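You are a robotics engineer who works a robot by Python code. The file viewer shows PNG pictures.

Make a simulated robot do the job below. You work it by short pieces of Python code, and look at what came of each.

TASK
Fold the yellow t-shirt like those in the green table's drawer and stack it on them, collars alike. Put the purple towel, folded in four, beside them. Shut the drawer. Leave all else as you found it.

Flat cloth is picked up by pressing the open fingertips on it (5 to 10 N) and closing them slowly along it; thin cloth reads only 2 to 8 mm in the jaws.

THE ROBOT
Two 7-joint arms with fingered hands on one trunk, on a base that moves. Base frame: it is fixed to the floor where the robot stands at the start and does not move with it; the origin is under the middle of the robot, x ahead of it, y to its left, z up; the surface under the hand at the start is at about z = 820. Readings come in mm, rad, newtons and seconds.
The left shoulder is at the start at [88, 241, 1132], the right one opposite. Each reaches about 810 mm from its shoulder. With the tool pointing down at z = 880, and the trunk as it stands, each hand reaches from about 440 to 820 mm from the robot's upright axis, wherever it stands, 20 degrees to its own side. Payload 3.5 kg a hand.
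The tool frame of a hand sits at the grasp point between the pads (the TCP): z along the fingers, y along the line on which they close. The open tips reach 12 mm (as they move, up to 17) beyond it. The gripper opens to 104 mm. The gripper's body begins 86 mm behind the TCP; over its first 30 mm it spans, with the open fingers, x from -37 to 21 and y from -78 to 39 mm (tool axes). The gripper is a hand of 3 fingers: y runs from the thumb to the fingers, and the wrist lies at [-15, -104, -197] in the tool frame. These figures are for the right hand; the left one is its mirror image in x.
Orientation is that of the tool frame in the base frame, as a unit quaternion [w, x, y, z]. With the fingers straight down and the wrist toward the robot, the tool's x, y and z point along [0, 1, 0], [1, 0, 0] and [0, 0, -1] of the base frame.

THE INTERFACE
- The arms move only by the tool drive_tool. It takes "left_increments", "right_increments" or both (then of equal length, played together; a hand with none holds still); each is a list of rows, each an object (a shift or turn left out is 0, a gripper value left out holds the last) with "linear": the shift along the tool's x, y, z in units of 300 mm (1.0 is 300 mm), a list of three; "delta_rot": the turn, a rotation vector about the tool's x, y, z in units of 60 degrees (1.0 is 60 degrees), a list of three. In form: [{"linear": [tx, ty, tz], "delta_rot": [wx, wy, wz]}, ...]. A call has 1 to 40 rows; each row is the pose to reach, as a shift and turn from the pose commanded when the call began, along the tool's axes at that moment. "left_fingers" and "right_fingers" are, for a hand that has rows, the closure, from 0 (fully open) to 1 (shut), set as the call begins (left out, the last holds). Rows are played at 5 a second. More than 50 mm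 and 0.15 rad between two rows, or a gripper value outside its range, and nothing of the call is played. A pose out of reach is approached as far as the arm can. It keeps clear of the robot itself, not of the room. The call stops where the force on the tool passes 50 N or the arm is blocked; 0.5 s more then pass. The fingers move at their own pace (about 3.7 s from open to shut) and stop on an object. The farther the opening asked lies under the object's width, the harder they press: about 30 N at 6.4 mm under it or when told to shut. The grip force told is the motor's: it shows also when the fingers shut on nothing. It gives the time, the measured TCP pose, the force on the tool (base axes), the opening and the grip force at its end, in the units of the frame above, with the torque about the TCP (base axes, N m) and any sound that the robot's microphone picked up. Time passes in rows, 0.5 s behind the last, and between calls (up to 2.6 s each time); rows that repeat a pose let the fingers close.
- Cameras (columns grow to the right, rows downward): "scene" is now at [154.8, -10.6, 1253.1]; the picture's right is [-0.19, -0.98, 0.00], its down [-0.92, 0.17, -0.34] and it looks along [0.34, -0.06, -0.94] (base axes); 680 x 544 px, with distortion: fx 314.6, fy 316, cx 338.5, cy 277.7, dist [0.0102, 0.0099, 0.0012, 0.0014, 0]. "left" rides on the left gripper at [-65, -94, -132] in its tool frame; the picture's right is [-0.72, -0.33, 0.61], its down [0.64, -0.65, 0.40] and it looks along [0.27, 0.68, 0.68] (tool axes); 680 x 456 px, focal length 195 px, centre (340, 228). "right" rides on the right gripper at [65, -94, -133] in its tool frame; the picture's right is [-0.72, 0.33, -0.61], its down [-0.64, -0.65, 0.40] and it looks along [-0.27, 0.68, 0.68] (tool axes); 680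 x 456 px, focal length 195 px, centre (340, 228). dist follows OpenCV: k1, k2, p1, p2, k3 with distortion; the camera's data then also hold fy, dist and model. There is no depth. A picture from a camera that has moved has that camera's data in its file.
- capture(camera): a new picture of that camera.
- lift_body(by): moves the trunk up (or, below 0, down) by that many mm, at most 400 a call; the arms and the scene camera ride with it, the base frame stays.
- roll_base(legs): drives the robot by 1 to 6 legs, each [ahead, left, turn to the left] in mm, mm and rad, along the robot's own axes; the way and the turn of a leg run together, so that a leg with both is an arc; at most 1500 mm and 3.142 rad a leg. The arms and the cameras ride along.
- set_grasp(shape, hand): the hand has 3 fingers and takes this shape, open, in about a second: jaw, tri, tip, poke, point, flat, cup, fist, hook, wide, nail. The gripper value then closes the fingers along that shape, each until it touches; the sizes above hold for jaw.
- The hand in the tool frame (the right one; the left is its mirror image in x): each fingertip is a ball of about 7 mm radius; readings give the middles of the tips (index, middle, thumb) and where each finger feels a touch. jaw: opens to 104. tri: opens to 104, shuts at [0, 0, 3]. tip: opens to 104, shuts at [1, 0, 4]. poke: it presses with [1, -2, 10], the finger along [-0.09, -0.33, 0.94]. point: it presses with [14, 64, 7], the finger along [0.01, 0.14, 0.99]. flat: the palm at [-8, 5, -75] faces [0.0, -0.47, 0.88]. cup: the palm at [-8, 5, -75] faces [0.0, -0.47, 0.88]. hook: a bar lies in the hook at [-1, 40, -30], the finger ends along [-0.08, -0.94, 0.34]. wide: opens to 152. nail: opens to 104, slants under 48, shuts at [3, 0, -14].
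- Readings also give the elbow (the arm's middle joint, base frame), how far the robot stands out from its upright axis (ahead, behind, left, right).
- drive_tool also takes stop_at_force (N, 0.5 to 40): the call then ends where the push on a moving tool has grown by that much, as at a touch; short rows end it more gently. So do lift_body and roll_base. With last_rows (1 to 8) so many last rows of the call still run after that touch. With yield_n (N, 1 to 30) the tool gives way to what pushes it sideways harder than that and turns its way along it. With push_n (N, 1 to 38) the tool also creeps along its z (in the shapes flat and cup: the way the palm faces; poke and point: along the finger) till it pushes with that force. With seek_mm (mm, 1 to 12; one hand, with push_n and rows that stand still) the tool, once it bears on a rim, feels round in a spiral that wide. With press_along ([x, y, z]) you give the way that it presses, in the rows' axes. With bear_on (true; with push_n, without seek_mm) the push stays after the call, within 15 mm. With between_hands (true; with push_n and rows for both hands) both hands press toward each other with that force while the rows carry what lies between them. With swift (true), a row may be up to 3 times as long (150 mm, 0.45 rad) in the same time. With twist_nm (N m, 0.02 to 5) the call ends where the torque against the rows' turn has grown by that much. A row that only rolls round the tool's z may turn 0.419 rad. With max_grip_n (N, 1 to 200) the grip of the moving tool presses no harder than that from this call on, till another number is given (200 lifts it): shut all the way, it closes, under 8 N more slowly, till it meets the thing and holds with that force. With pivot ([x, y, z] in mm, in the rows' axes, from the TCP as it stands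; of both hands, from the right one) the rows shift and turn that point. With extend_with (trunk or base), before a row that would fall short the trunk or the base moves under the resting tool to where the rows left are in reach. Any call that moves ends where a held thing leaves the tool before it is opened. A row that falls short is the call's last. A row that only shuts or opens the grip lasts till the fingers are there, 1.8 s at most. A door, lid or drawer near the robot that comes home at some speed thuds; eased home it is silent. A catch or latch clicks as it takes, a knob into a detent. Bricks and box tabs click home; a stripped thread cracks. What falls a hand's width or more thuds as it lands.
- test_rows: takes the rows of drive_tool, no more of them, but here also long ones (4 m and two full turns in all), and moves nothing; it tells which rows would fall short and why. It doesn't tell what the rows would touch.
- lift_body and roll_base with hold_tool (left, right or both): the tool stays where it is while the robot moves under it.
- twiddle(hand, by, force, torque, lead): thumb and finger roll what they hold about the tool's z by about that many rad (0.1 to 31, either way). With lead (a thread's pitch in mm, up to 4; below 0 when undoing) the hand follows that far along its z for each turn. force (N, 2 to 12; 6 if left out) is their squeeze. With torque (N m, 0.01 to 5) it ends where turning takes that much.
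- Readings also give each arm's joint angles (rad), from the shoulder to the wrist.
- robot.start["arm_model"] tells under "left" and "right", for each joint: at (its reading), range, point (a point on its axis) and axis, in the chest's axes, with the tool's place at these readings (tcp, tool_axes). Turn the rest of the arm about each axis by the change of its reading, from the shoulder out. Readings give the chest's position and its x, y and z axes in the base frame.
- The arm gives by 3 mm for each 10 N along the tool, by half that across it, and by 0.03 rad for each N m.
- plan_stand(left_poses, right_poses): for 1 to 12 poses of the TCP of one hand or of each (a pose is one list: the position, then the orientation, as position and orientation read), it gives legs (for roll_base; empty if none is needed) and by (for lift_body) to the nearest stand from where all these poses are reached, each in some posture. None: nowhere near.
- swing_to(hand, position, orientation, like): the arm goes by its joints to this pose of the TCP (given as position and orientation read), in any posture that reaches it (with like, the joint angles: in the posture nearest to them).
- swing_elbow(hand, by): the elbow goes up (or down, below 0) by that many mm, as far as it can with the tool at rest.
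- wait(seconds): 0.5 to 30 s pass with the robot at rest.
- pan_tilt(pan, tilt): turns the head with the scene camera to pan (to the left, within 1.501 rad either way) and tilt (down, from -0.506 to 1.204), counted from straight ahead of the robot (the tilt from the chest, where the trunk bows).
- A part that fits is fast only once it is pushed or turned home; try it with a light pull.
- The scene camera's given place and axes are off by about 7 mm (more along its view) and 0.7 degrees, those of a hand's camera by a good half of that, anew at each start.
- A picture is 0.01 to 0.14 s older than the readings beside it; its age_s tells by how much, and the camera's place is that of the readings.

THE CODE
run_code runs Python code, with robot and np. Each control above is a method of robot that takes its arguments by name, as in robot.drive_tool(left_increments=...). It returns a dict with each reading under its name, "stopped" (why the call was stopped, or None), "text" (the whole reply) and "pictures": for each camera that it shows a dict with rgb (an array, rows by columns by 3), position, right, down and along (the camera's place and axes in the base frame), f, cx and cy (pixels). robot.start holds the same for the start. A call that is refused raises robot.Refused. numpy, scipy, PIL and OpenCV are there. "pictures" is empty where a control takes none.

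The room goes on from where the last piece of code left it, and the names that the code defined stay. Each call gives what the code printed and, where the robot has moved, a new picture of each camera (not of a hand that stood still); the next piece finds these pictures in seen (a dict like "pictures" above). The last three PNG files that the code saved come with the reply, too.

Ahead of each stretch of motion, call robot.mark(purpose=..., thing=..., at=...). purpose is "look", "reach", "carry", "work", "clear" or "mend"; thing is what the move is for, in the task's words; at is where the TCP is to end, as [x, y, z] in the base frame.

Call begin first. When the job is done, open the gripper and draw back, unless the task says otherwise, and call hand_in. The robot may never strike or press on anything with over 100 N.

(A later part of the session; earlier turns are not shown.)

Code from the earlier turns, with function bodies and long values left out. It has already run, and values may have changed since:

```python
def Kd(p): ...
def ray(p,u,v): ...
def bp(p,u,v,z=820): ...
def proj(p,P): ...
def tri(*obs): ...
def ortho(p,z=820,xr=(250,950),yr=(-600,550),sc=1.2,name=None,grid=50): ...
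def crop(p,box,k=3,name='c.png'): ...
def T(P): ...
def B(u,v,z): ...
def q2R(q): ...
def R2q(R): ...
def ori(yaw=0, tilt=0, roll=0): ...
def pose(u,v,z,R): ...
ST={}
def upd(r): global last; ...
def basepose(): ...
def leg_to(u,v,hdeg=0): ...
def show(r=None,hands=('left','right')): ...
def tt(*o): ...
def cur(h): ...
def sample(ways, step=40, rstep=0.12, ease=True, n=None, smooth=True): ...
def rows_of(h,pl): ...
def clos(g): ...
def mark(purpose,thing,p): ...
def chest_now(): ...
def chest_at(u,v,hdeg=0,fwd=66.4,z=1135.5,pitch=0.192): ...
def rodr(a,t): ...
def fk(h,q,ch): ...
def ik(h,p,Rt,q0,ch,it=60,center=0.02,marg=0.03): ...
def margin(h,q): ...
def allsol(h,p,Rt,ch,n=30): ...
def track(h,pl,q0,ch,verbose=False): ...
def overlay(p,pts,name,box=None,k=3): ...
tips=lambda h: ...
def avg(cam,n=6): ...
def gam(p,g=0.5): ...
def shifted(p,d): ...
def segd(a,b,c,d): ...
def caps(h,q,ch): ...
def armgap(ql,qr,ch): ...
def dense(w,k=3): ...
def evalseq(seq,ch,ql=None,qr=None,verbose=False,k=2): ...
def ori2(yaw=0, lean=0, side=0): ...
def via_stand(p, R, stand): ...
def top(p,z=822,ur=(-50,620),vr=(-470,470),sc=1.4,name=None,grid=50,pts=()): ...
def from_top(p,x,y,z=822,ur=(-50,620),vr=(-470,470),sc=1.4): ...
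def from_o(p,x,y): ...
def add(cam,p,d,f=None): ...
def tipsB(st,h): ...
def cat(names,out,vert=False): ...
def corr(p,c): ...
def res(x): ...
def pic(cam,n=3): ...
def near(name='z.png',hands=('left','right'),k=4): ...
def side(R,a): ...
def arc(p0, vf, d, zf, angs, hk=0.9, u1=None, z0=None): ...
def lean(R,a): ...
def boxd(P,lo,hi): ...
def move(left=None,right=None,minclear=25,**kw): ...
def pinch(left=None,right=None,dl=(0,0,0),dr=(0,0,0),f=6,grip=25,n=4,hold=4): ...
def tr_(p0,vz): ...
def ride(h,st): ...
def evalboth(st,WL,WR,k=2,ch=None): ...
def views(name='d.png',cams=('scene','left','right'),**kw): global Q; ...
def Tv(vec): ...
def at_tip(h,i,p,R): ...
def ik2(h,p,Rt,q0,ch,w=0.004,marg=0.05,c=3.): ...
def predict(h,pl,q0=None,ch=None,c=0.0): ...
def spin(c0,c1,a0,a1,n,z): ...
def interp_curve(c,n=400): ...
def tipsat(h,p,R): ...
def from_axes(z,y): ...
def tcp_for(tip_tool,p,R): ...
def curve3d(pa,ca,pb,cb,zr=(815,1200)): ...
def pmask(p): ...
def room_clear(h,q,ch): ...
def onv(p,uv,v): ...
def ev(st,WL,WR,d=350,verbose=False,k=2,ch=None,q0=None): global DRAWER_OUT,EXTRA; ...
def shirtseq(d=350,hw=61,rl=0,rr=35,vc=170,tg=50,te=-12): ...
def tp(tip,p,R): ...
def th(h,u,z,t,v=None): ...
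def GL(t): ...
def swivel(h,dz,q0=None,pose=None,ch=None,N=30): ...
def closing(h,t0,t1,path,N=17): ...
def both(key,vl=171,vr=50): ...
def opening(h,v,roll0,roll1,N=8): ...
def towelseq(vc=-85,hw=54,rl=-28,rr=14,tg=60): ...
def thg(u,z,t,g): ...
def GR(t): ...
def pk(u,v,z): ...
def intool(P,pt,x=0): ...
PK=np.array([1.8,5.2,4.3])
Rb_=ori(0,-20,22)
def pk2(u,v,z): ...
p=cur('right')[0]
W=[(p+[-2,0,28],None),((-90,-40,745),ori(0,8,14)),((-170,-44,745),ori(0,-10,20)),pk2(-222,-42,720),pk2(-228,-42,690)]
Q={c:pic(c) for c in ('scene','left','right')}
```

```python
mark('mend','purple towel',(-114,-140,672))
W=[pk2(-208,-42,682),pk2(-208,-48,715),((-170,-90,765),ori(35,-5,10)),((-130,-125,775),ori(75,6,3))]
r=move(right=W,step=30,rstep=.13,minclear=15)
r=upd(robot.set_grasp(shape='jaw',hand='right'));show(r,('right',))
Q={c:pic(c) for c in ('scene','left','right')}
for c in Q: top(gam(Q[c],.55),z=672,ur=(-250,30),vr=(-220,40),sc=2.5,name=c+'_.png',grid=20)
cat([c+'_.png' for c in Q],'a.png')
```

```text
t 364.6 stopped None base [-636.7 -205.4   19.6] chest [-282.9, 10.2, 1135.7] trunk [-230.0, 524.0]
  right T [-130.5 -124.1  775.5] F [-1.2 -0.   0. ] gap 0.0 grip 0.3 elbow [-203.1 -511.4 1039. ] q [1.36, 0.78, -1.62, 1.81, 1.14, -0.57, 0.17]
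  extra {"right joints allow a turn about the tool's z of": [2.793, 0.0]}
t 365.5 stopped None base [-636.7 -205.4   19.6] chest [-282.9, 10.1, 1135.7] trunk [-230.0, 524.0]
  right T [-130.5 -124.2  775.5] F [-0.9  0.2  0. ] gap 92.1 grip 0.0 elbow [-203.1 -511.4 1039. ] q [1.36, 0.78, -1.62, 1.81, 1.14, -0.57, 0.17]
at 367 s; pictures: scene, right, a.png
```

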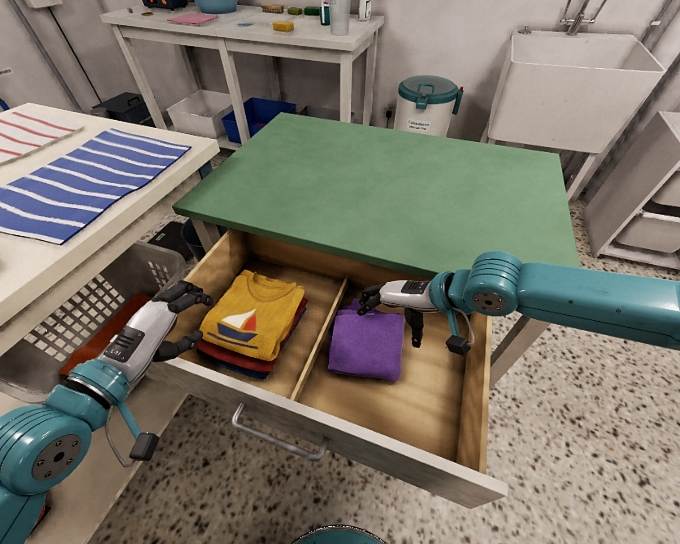

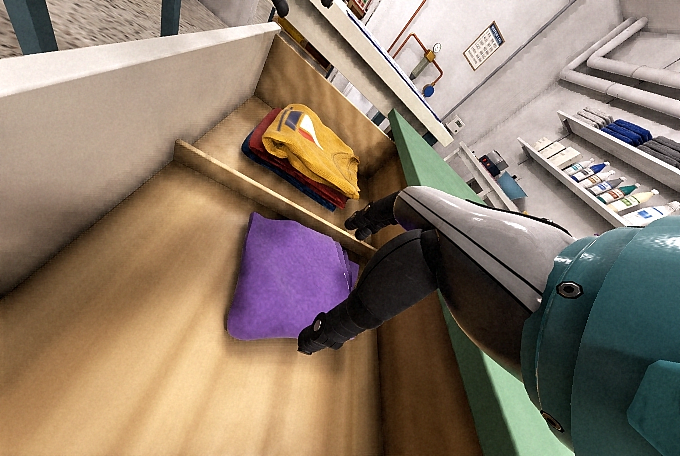

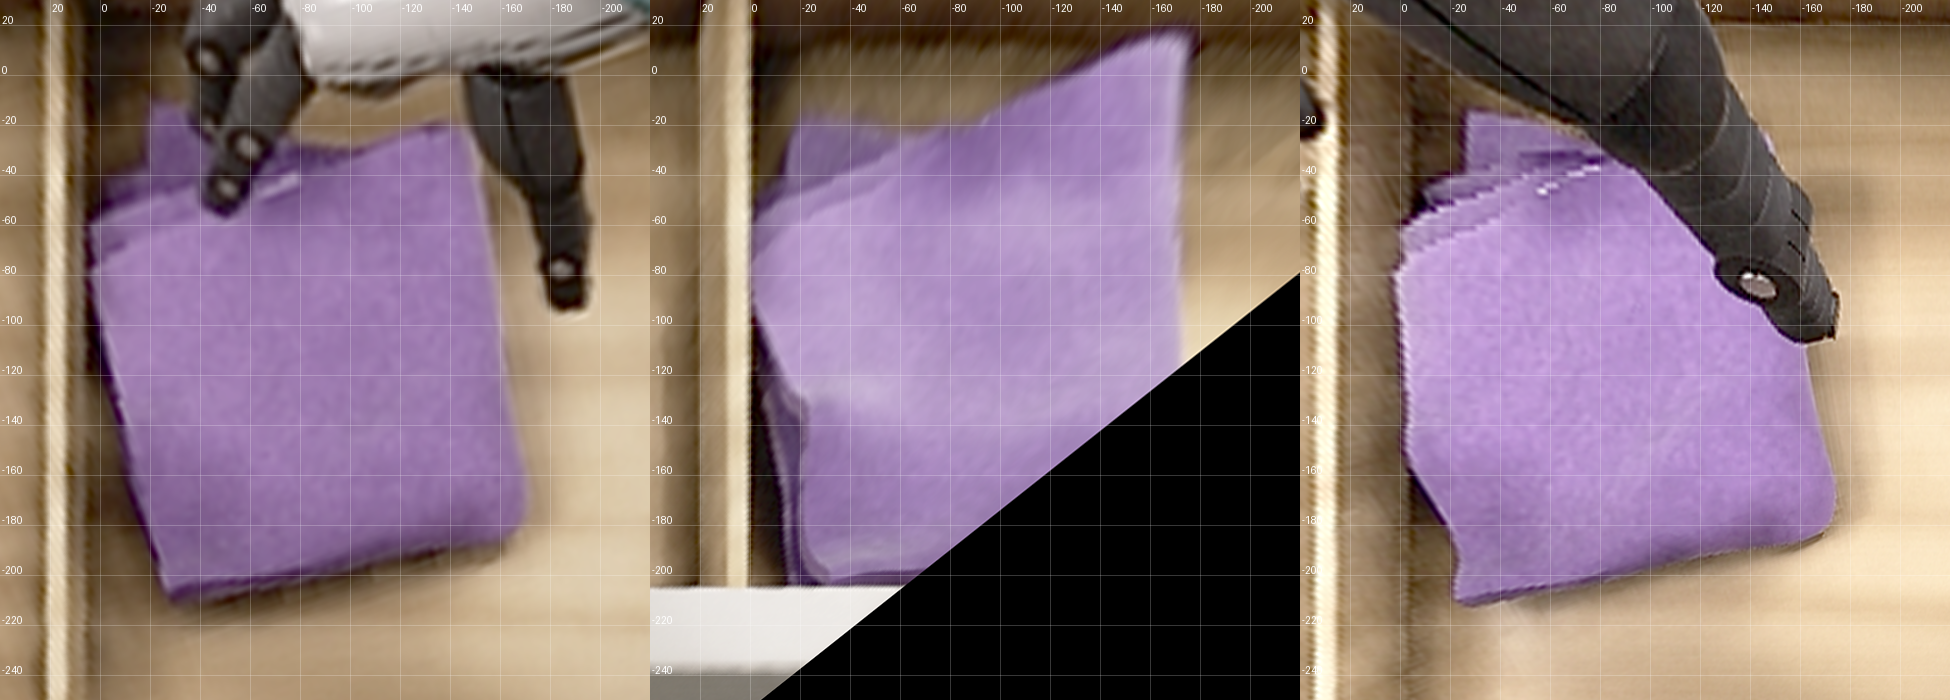

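```python
Rg=ori(97,9,0)
W=[((-118,-134,745),ori(92,8,0)),((-111,-138,712),Rg)]
r=move(right=W,rf=clos(45),step=12,hold=3,minclear=10)
Q={c:pic(c) for c in ('scene','left','right')}
print(tipsat('right',*cur('right')))
overlay(gam(Q['right'],.6),[(t[0],t[1],z) for t,z in zip(tipsat('right',*cur('right')),(680,680,660))],'a.png',box=(170,160,450,420),k=3)
crop(gam(Q['scene'],.7),(310,270,520,420),5,'c.png')
```

```text
t 371.1 stopped None base [-636.7 -205.4   19.6] chest [-283.3, 10.1, 1136.6] trunk [-230.0, 524.0]
  right T [-111.  -138.3  711.5] F [-0.5  0.1  0.4] gap 44.6 grip 0.0 elbow [-210.9 -488.7 1003. ] q [1.22, 0.69, -1.55, 1.41, 1.92, -0.61, -1.04]
  extra {'left_mean force': [-1.57, 2.57, 0.82], 'right_mean force': [-0.45, 0.3, 0.38], "right joints allow a turn about the tool's z of": [0.175, -2.094]}
[array([-120.9, -109. ,  711.8]), array([-103.8, -106.3,  712.2]), array([-107.7, -167. ,  704.3])]
at 371 s; pictures: scene, right, a.png, c.png
```

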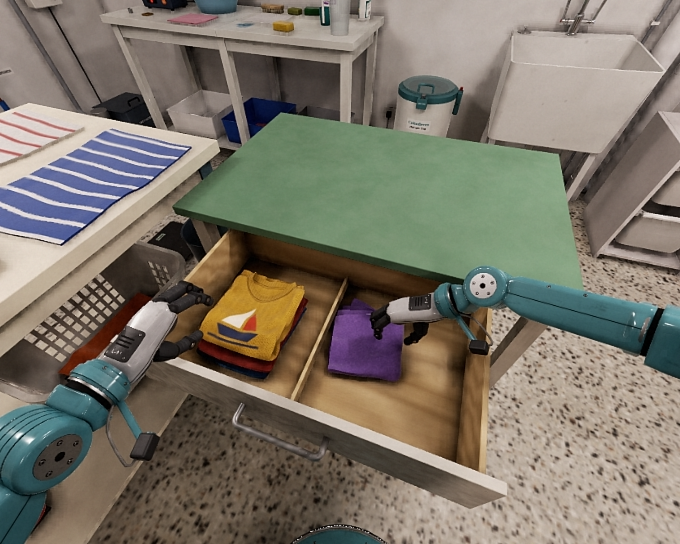

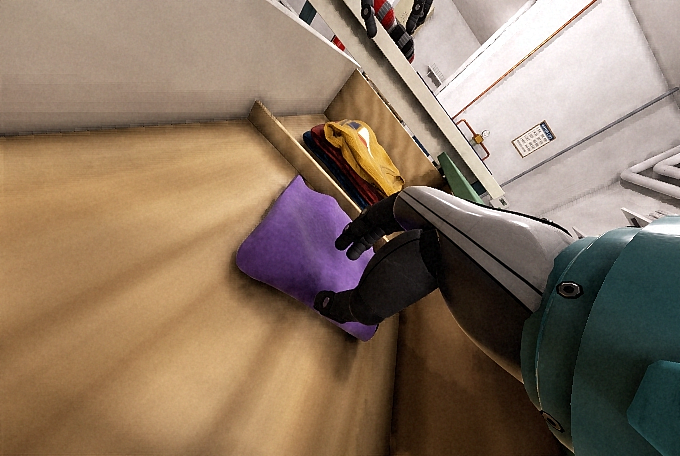

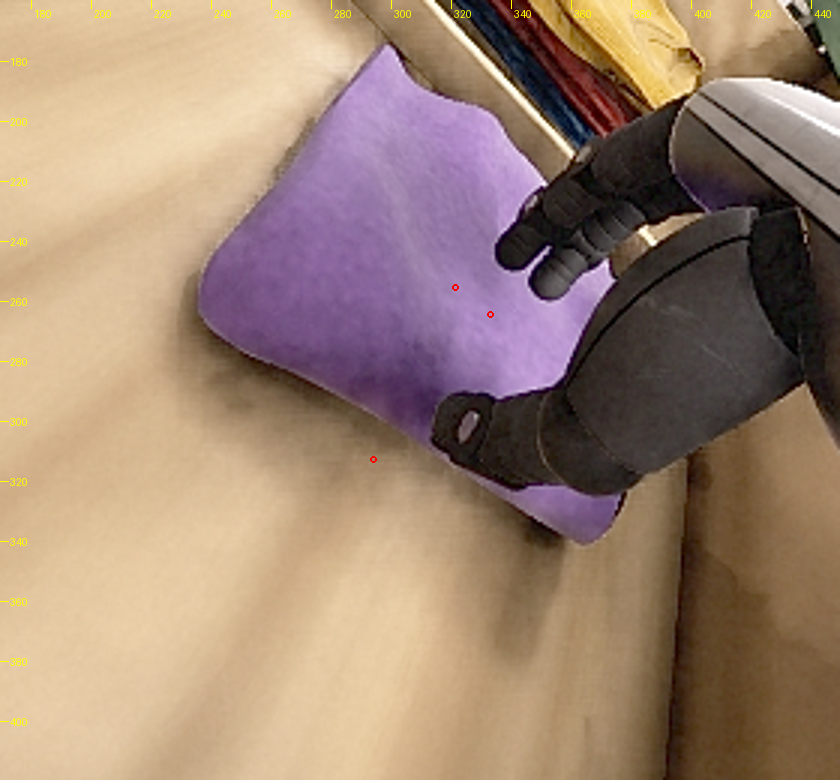

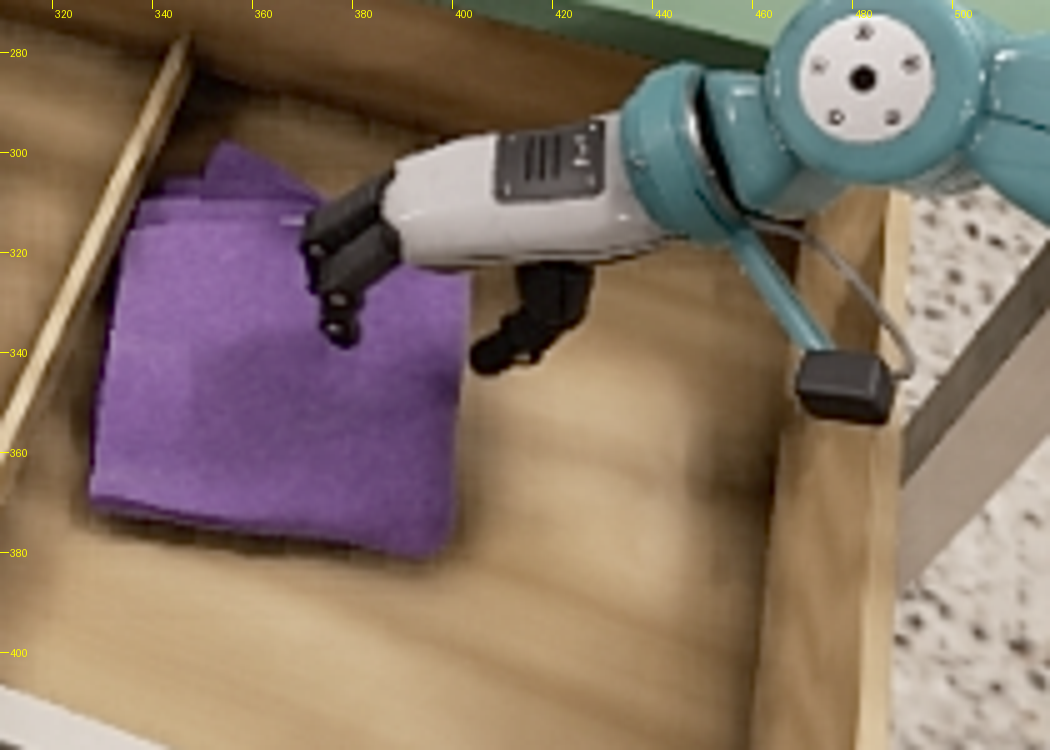

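```python
r=move(right=[((-111,-138.5,688),None)],step=15,minclear=8,quiet=True)
r=move(right=[((-111,-138.5,670),None)],stop_at_force=4,step=6,minclear=8)
print(tipsat('right',*cur('right')))
r=move(right=[(None,None)],n=1,hold=11,rf=1,push_n=4,max_grip_n=25,minclear=8)
Q={c:pic(c) for c in ('scene','left','right')}
crop(gam(Q['right'],.6),(190,150,450,400),4,'a.png')
crop(gam(Q['scene'],.7),(310,270,520,420),5,'c.png')
```

```text
predict right clear 18 cam/sideR err 0 q [1.15, 0.65, -1.5, 1.34, 1.92, -0.61, -1.11] elbow [-217.2 -481.3  986.3]
  predict right clear 11 fore/sideR err 0 q [1.09, 0.62, -1.46, 1.27, 1.92, -0.63, -1.17] elbow [-223.3 -474.4  973. ]
t 373.5 stopped stopped in row 5 (right hand): the force on the tool changed by as much as was asked; the commanded pose now lies on the row's line, as far along as the tool got base [-636.7 -205.4   19.6] chest [-283.6, 10.2, 1136.6] trunk [-231.0, 523.0]
  right T [-110.2 -137.9  679.5] F [-0.9 -0.4  3.2] gap 44.0 grip 0.0 elbow [-218.8 -476.7  981. ] q [1.13, 0.64, -1.49, 1.3, 1.95, -0.61, -1.16]
  extra {"right joints allow a turn about the tool's z of": [0.175, -1.222], 'stopped in row 5 (right hand)': "the force on the tool changed by as much as was asked; the commanded pose now lies on the row's line, as far along as the tool got"}
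[array([-120.1, -108.5,  680. ]), array([-103. , -105.9,  680.3]), array([-107.3, -167.2,  671. ])]
  predict right clear 16 cam/sideR err 0 q [1.13, 0.64, -1.49, 1.3, 1.94, -0.62, -1.15] elbow [-219.9 -477.5  980.4]
t 378.1 stopped None base [-636.7 -205.4   19.6] chest [-283.6, 10.2, 1136.6] trunk [-231.0, 523.0]
  right T [-110.5 -137.4  680.9] F [-1.2  0.5  4.1] gap 2.5 grip 24.7 elbow [-219.3 -478.1  981. ] q [1.13, 0.64, -1.49, 1.31, 1.95, -0.61, -1.16]
  extra {'left_mean force': [-1.62, 2.86, 0.96], 'right_mean force': [-0.64, 0.95, 4.23], "right joints allow a turn about the tool's z of": [0.175, -1.222]}
at 378 s; pictures: scene, right, a.png, c.png
```

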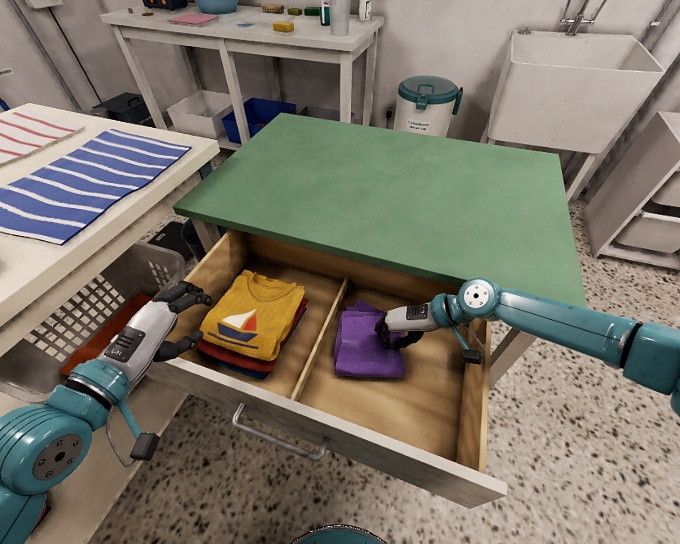

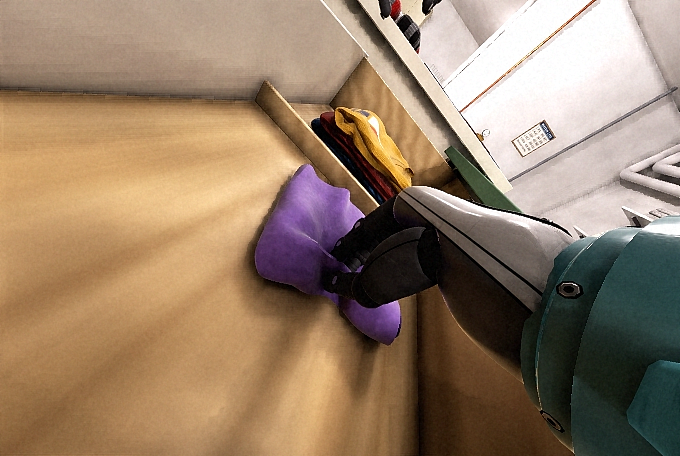

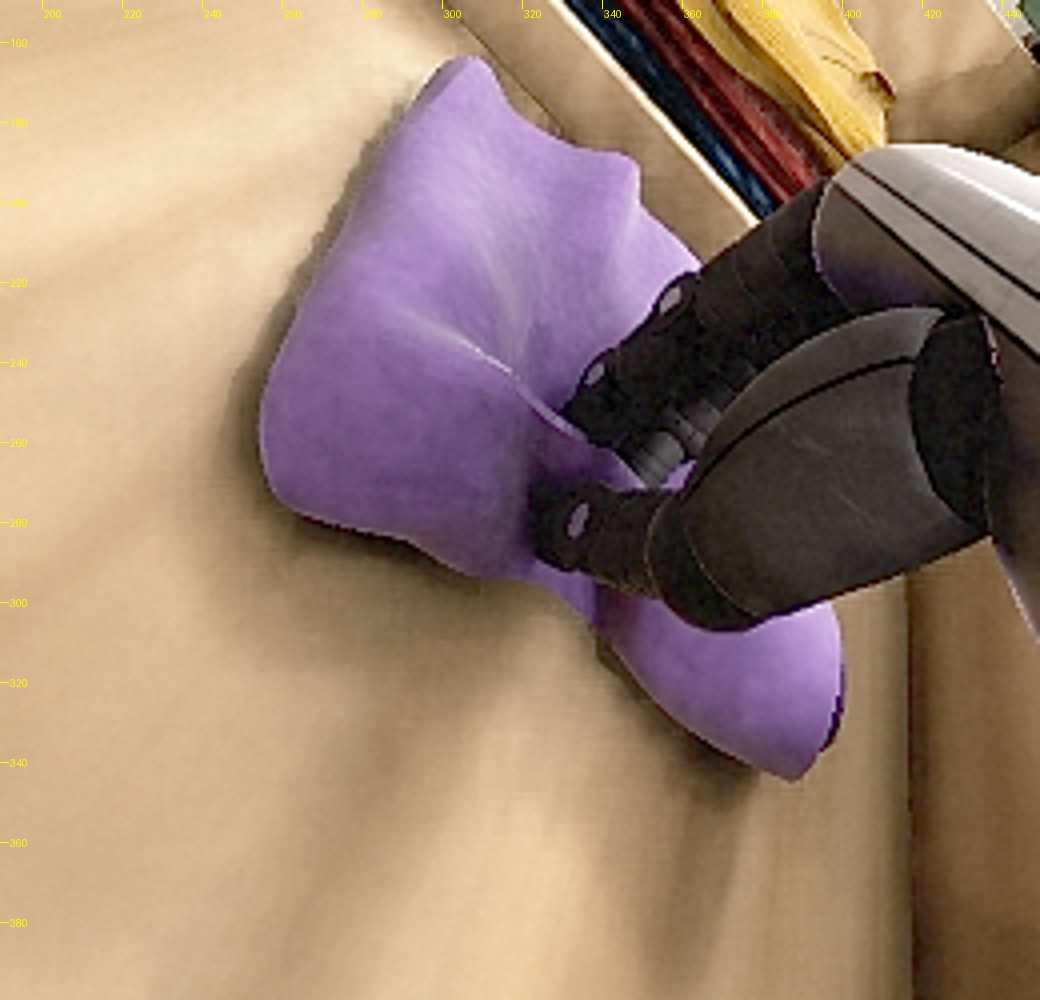

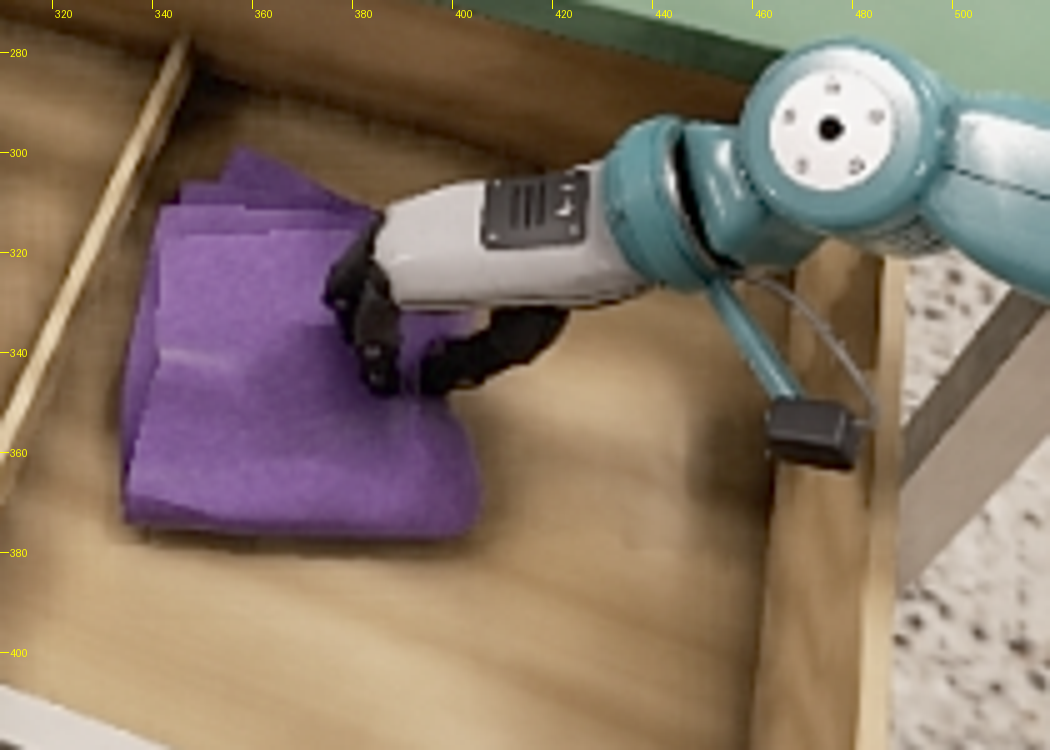

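```python
mark('mend','purple towel',(-100,-92,692))
W=[((-113,-128,715),ori(97,6,0)),((-122,-108,770),ori(90,4,0)),((-150,-98,822),ori(65,4,2)),((-175,-95,835),ori(40,5,4))]
r=move(right=W,step=20,rstep=.1,minclear=8)
Q={c:pic(c) for c in ('scene','left','right')}
crop(gam(Q['right'],.55),(190,170,470,430),4,'a.png')
crop(gam(Q['left'],.55),(480,60,680,320),4,'c.png')
```

```text
predict right clear 24 cam/sideR err 0 q [1.21, 0.63, -1.39, 2.17, 0.48, -1.31, 1.19] elbow [-206.7 -470.9 1000.8]
t 381.5 stopped None base [-636.7 -205.4   19.6] chest [-283.2, 10.1, 1136.6] trunk [-231.0, 523.0]
  right T [-174.8  -95.7  833. ] F [-0.7  0.2 -0.6] gap 0.0 grip 25.0 elbow [-195.7 -469.8 1025. ] q [1.33, 0.64, -1.52, 2.17, 0.49, -1.27, 1.28]
  extra {"right joints allow a turn about the tool's z of": [1.745, -0.873]}
at 383 s; pictures: scene, right, a.png, c.png
```

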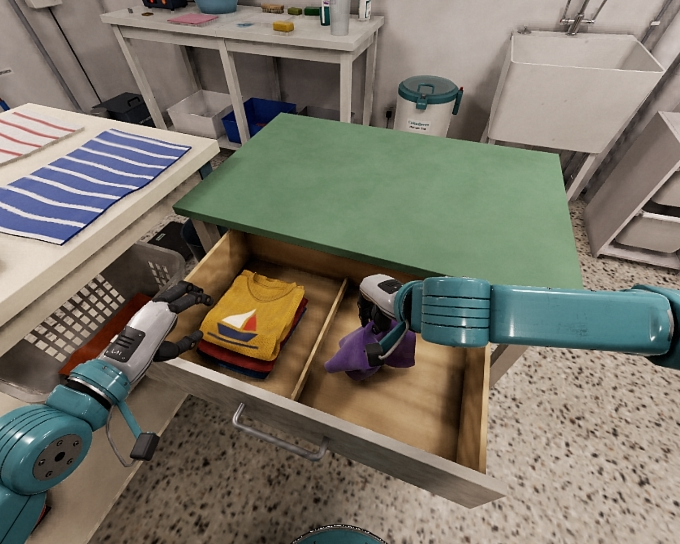

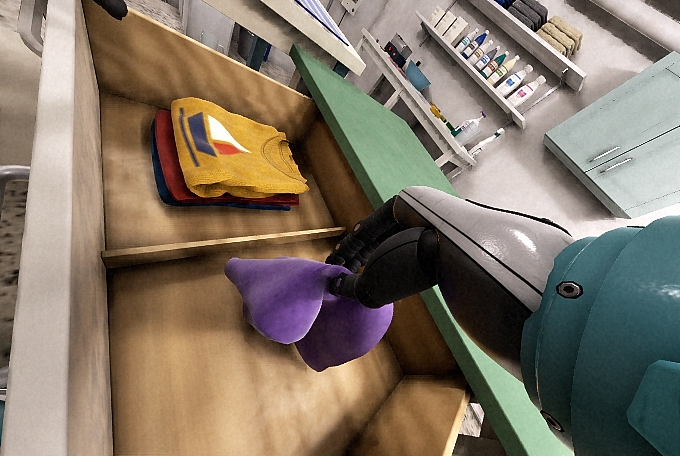

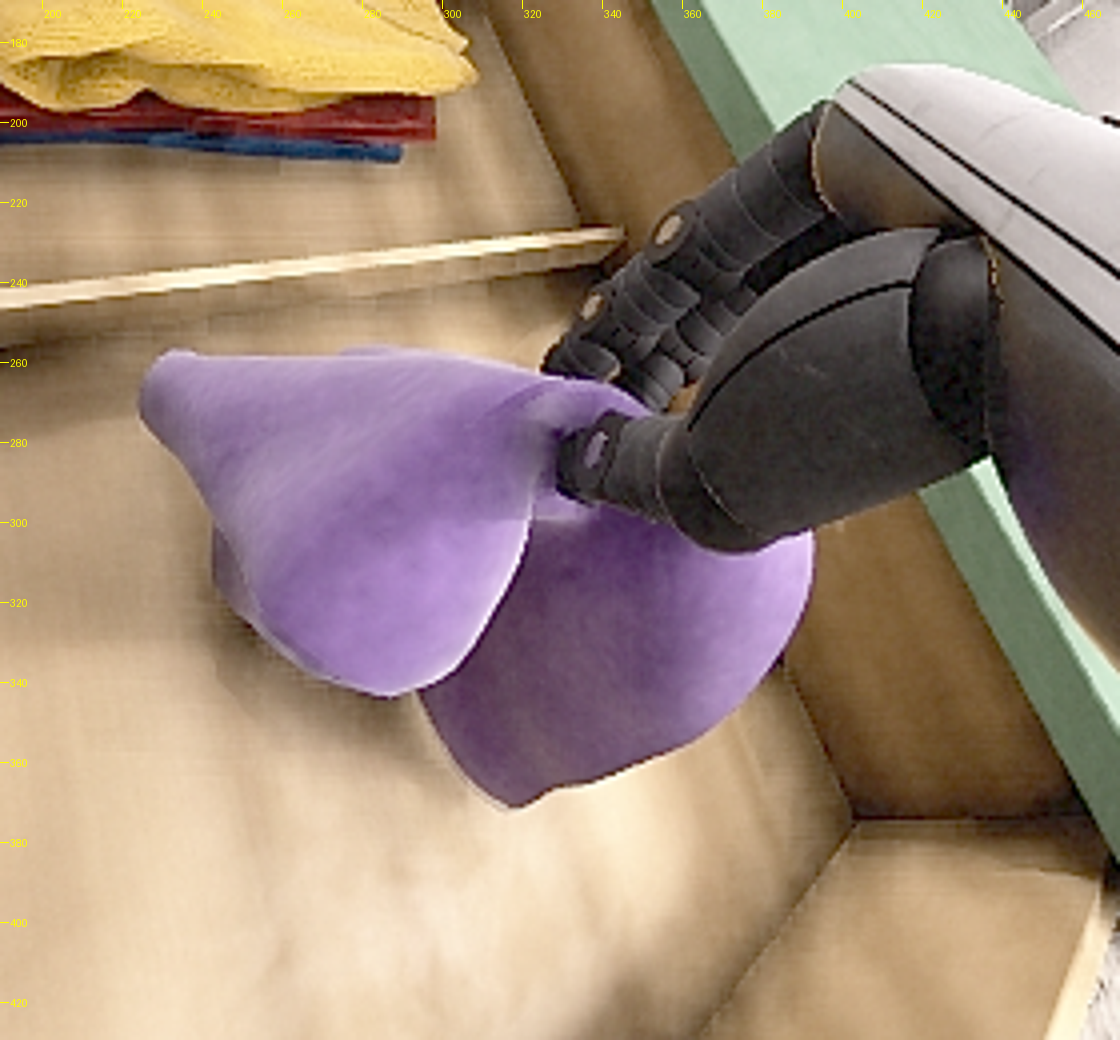

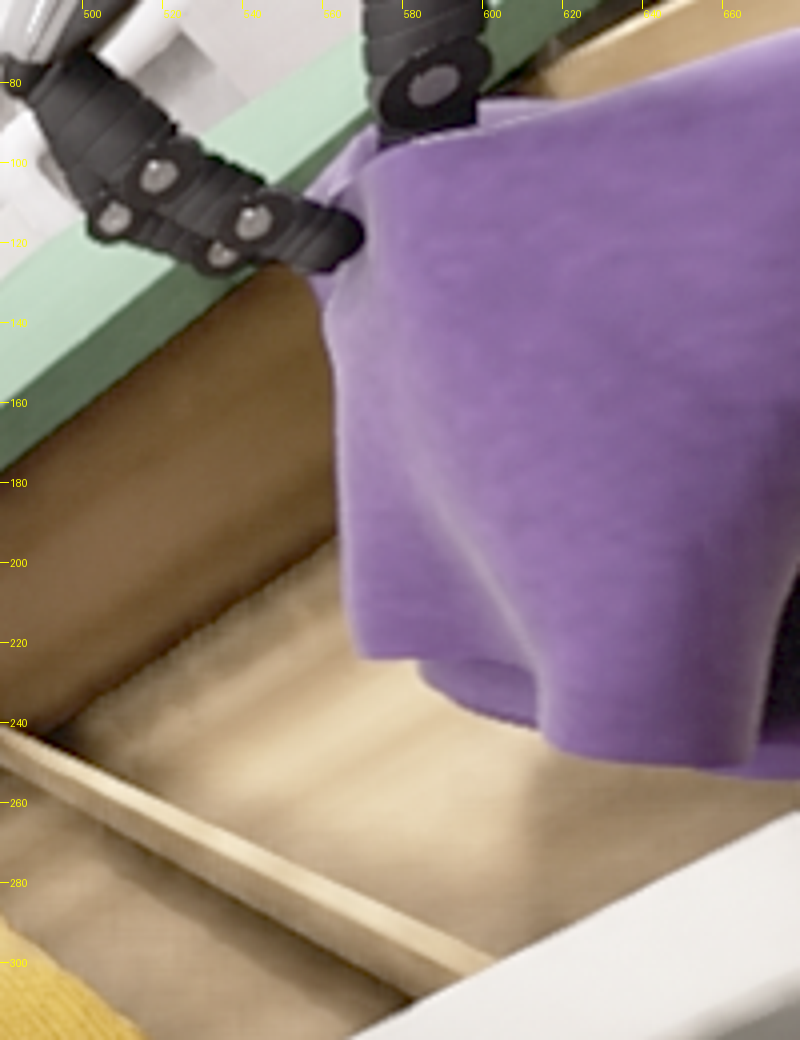

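```python
crop(gam(Q['scene'],.5),(310,290,440,400),8,'c.png')
crop(gam(Q['left'],.5),(540,20,680,290),4,'a.png')
L_,R_,S_c=Q['left'],Q['right'],Q['scene']
print('near fold bottom',end=' ');tt((R_,226,263),(S_c,325.5,368))
print('near fold bottom L',end=' ');tt((R_,233,257),(L_,625,247))
```

```text
near fold bottom [-230.6  -33.6  726.6] [0.8, 0.8]
near fold bottom L [-222.2  -27.6  722.9] [0.8, 0.8]
at 383 s; pictures: c.png, a.png
```

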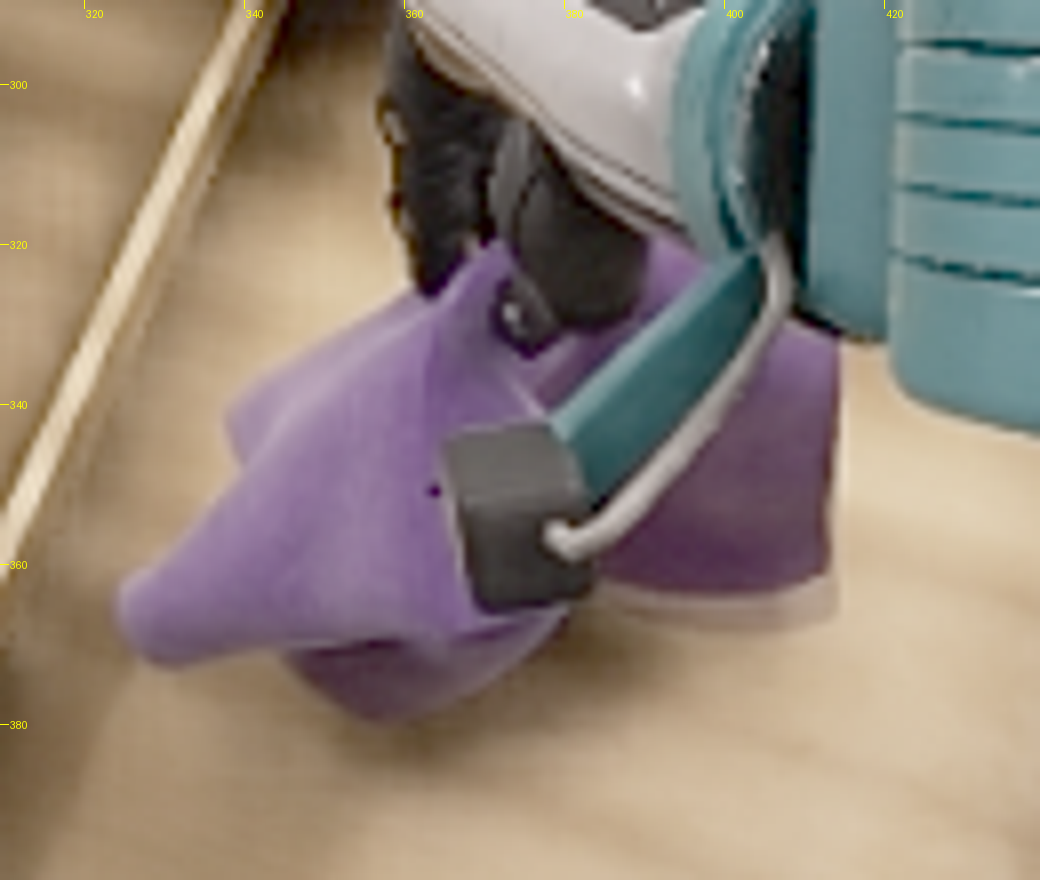

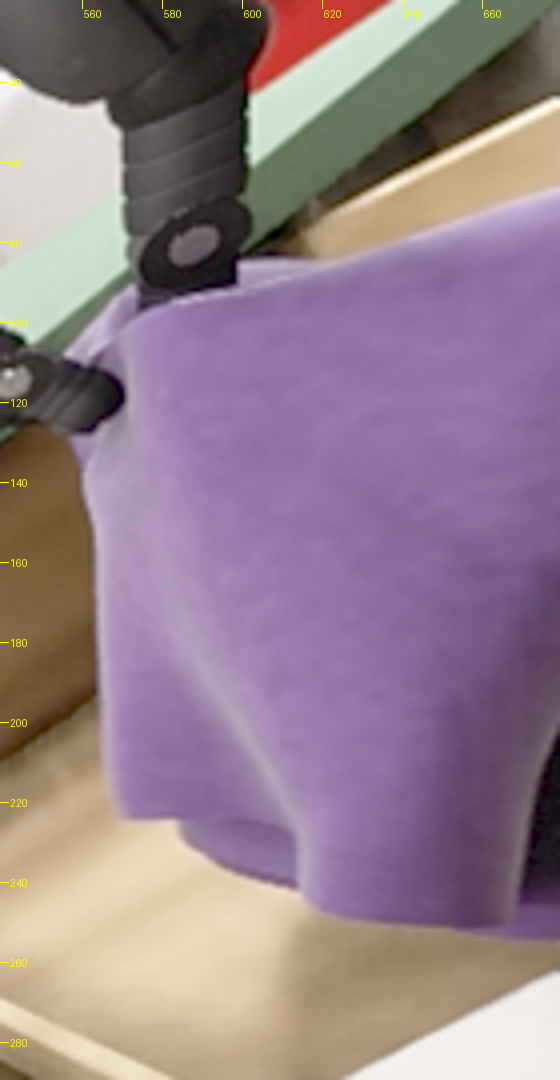

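```python
r=move(right=[((-120,-94,838),ori(18,7,4)),((-64,-93,836),ori(0,8,4))],step=22,rstep=.1,minclear=15)
Q={c:pic(c) for c in ('scene','left','right')}
crop(gam(Q['right'],.5),(190,170,470,430),3,'a1.png');crop(gam(Q['left'],.5),(440,80,680,300),4,'a2.png');cat(['a1.png','a2.png'],'a.png')
crop(gam(Q['scene'],.5),(320,255,450,375),8,'c.png')
```

```text
t 385.1 stopped None base [-636.7 -205.4   19.6] chest [-283.1, 10.1, 1136.2] trunk [-231.0, 523.0]
  right T [-64.8 -92.9 835.6] F [-0.7  0.9 -0.2] gap 0.0 grip 24.8 elbow [-191.1 -402.4 1014. ] q [1.32, 0.41, -1.43, 1.78, 0.39, -1.62, 1.65]
  extra {"right joints allow a turn about the tool's z of": [2.094, -1.396]}
at 387 s; pictures: scene, right, a.png, c.png
```

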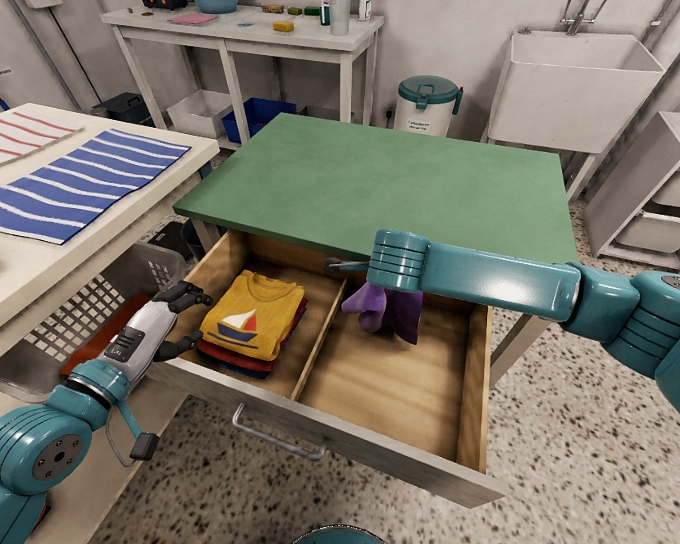

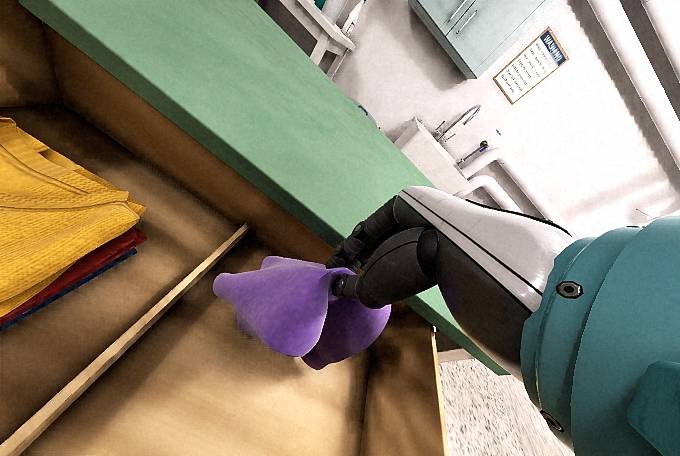

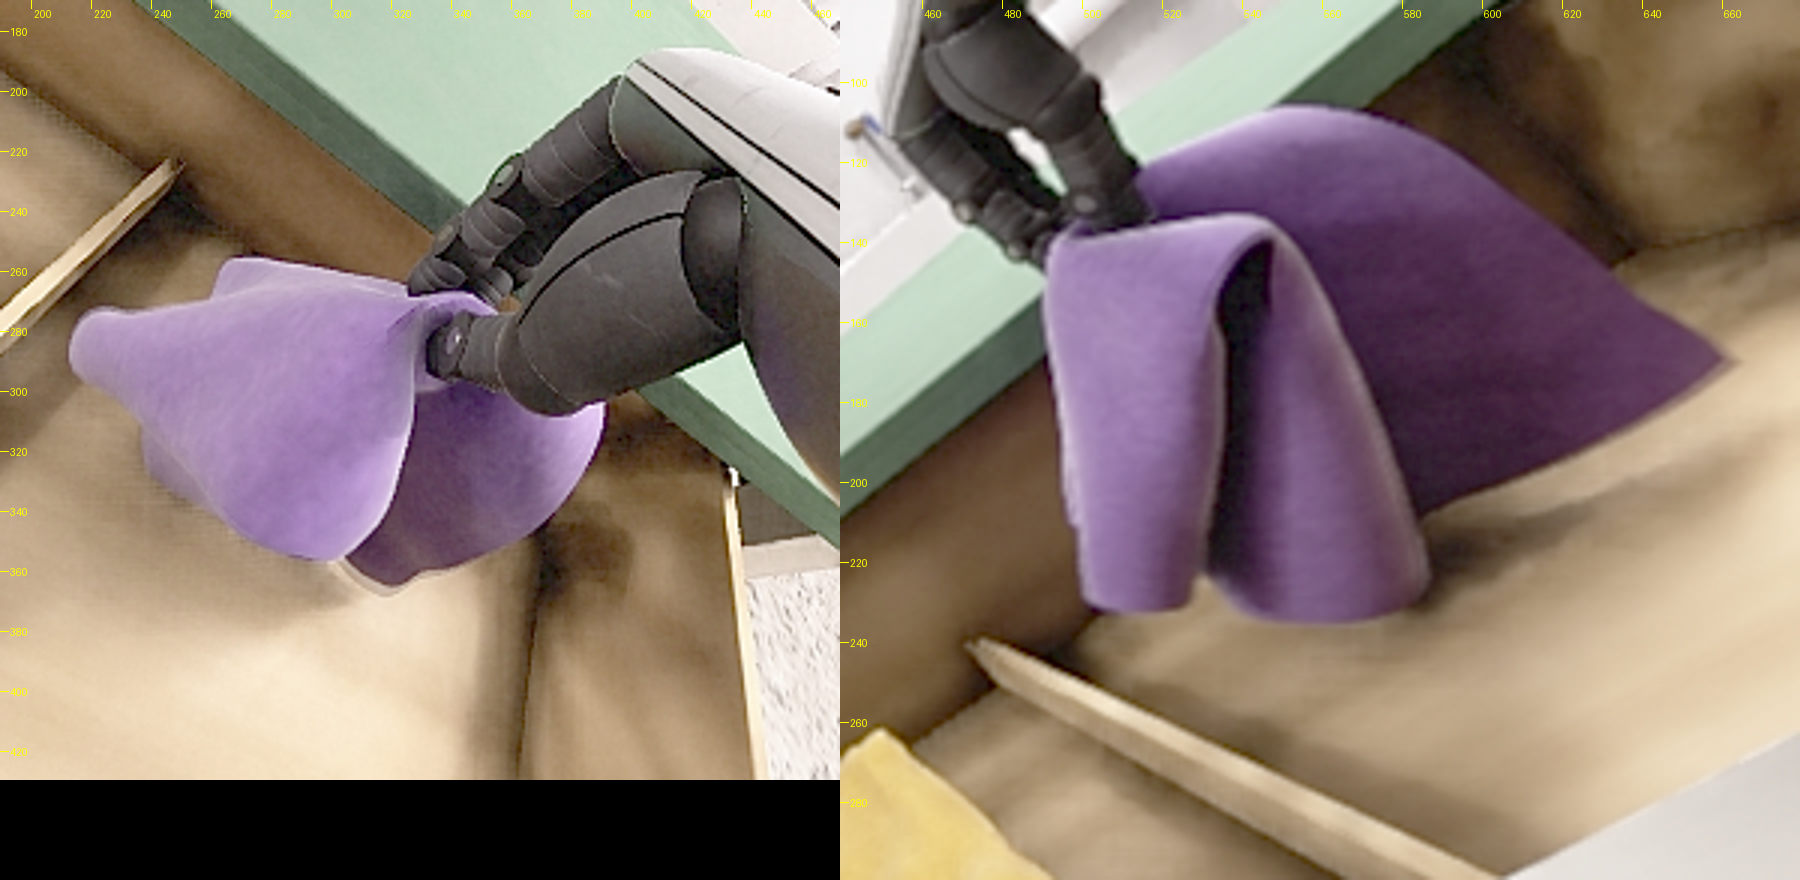

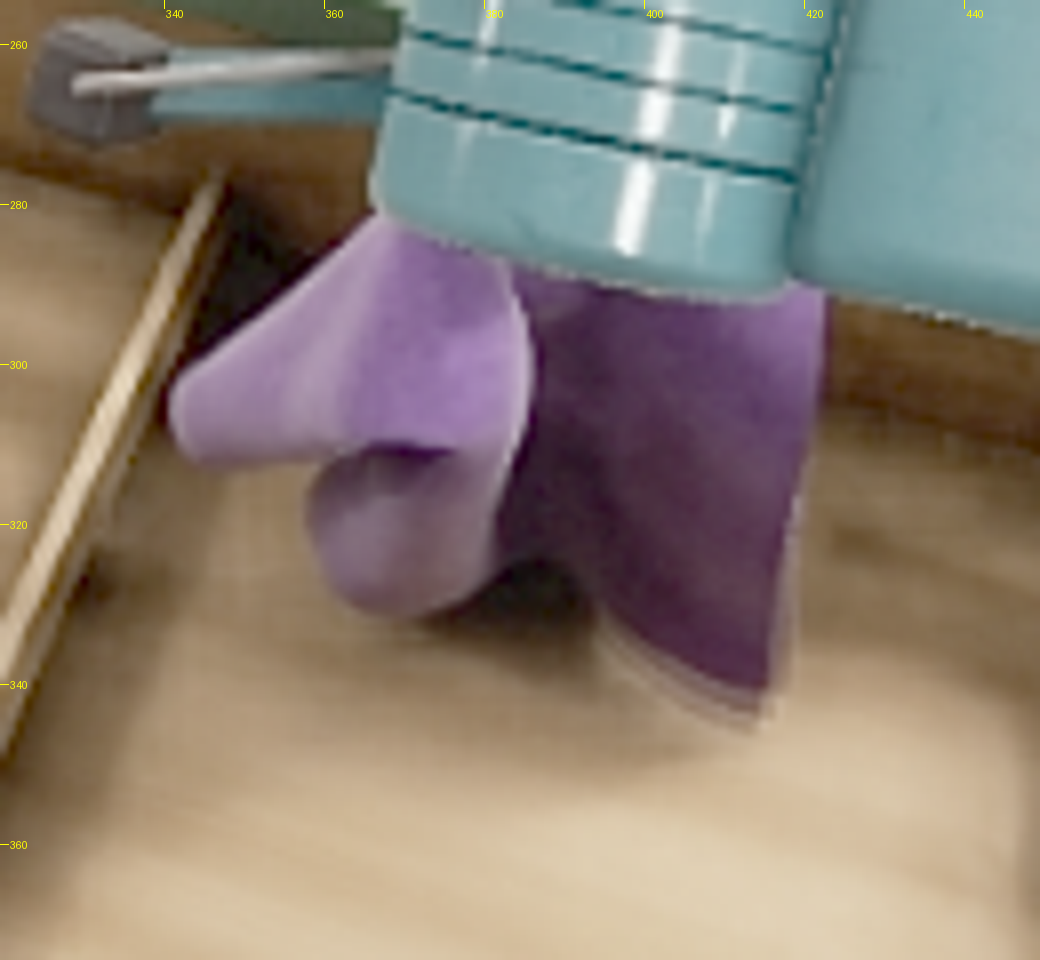

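```python
Q={c:pic(c) for c in ('scene','left','right')}
L_,R_,S_c=Q['left'],Q['right'],Q['scene']
crop(gam(Q['right'],.45),(190,170,470,430),3,'a1.png');crop(gam(Q['left'],.45),(440,80,680,300),4,'a2.png');cat(['a1.png','a2.png'],'a.png')
print('L4 corner',end=' ');tt((L_,662,170),(S_c,415,343),(R_,318,365))
print('lower pair fold bottom',end=' ');tt((L_,562,235),(S_c,362,326))
print('upper pair fold bottom',end=' ');tt((L_,513,232),(S_c,342,308),(R_,214,285))
print('spine right end',end=' ');tt((L_,556,106),(R_,391,305))
print('apex',end=' ');tt((L_,546,136),(R_,297,355))
```

```text
L4 corner [ -89.6 -187.4  678.8] [2.1, 1.8, 1.6]
lower pair fold bottom [-81.8 -63.4 669.4] [0.3, 0.3]
upper pair fold bottom [-84.2 -15.7 717. ] [2.0, 2.4, 0.6]
spine right end [ -46.7 -182.4  818.6] [3.0, 3.0]
apex [-133.2  -96.5  815.3] [0.3, 0.3]
at 387 s; pictures: a.png
```

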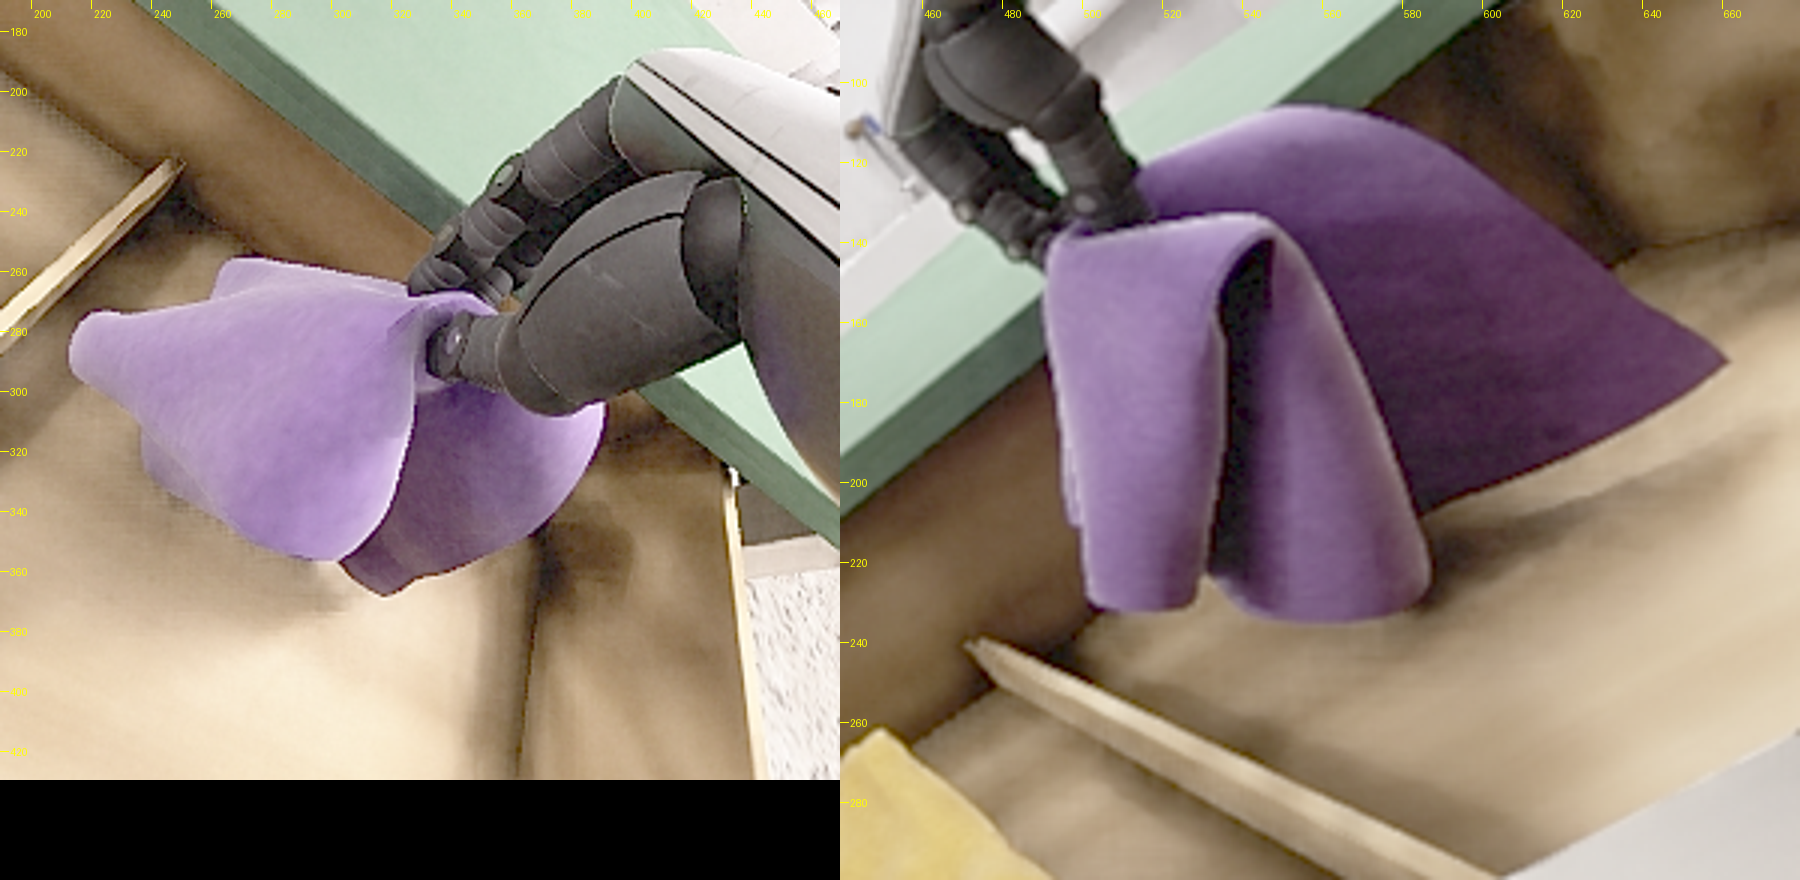

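```python
r=move(right=[((-105,-82,842),ori(45,6,2)),((-140,-50,840),ori(90,4,0))],step=22,rstep=.11,minclear=15)
r=upd(robot.wait(seconds=0.6))
Q={c:pic(c) for c in ('scene','left','right')}
crop(gam(Q['right'],.45),(190,170,470,430),3,'a1.png');crop(gam(Q['left'],.45),(440,80,680,340),3,'a2.png');cat(['a1.png','a2.png'],'a.png')
crop(gam(Q['scene'],.5),(280,270,420,410),7,'c.png')
```

```text
t 390.8 stopped None base [-636.7 -205.4   19.6] chest [-283.5, 10.1, 1137.4] trunk [-231.0, 523.0]
  right T [-139.5  -49.2  839.7] F [-0.3  0.3 -0.5] gap 0.0 grip 24.9 elbow [-175.5 -439.3 1075. ] q [1.55, 0.56, -1.63, 1.68, 1.45, -0.71, -0.12]
  extra {"right joints allow a turn about the tool's z of": [3.142, -1.92]}
at 393 s; pictures: scene, right, a.png, c.png
```

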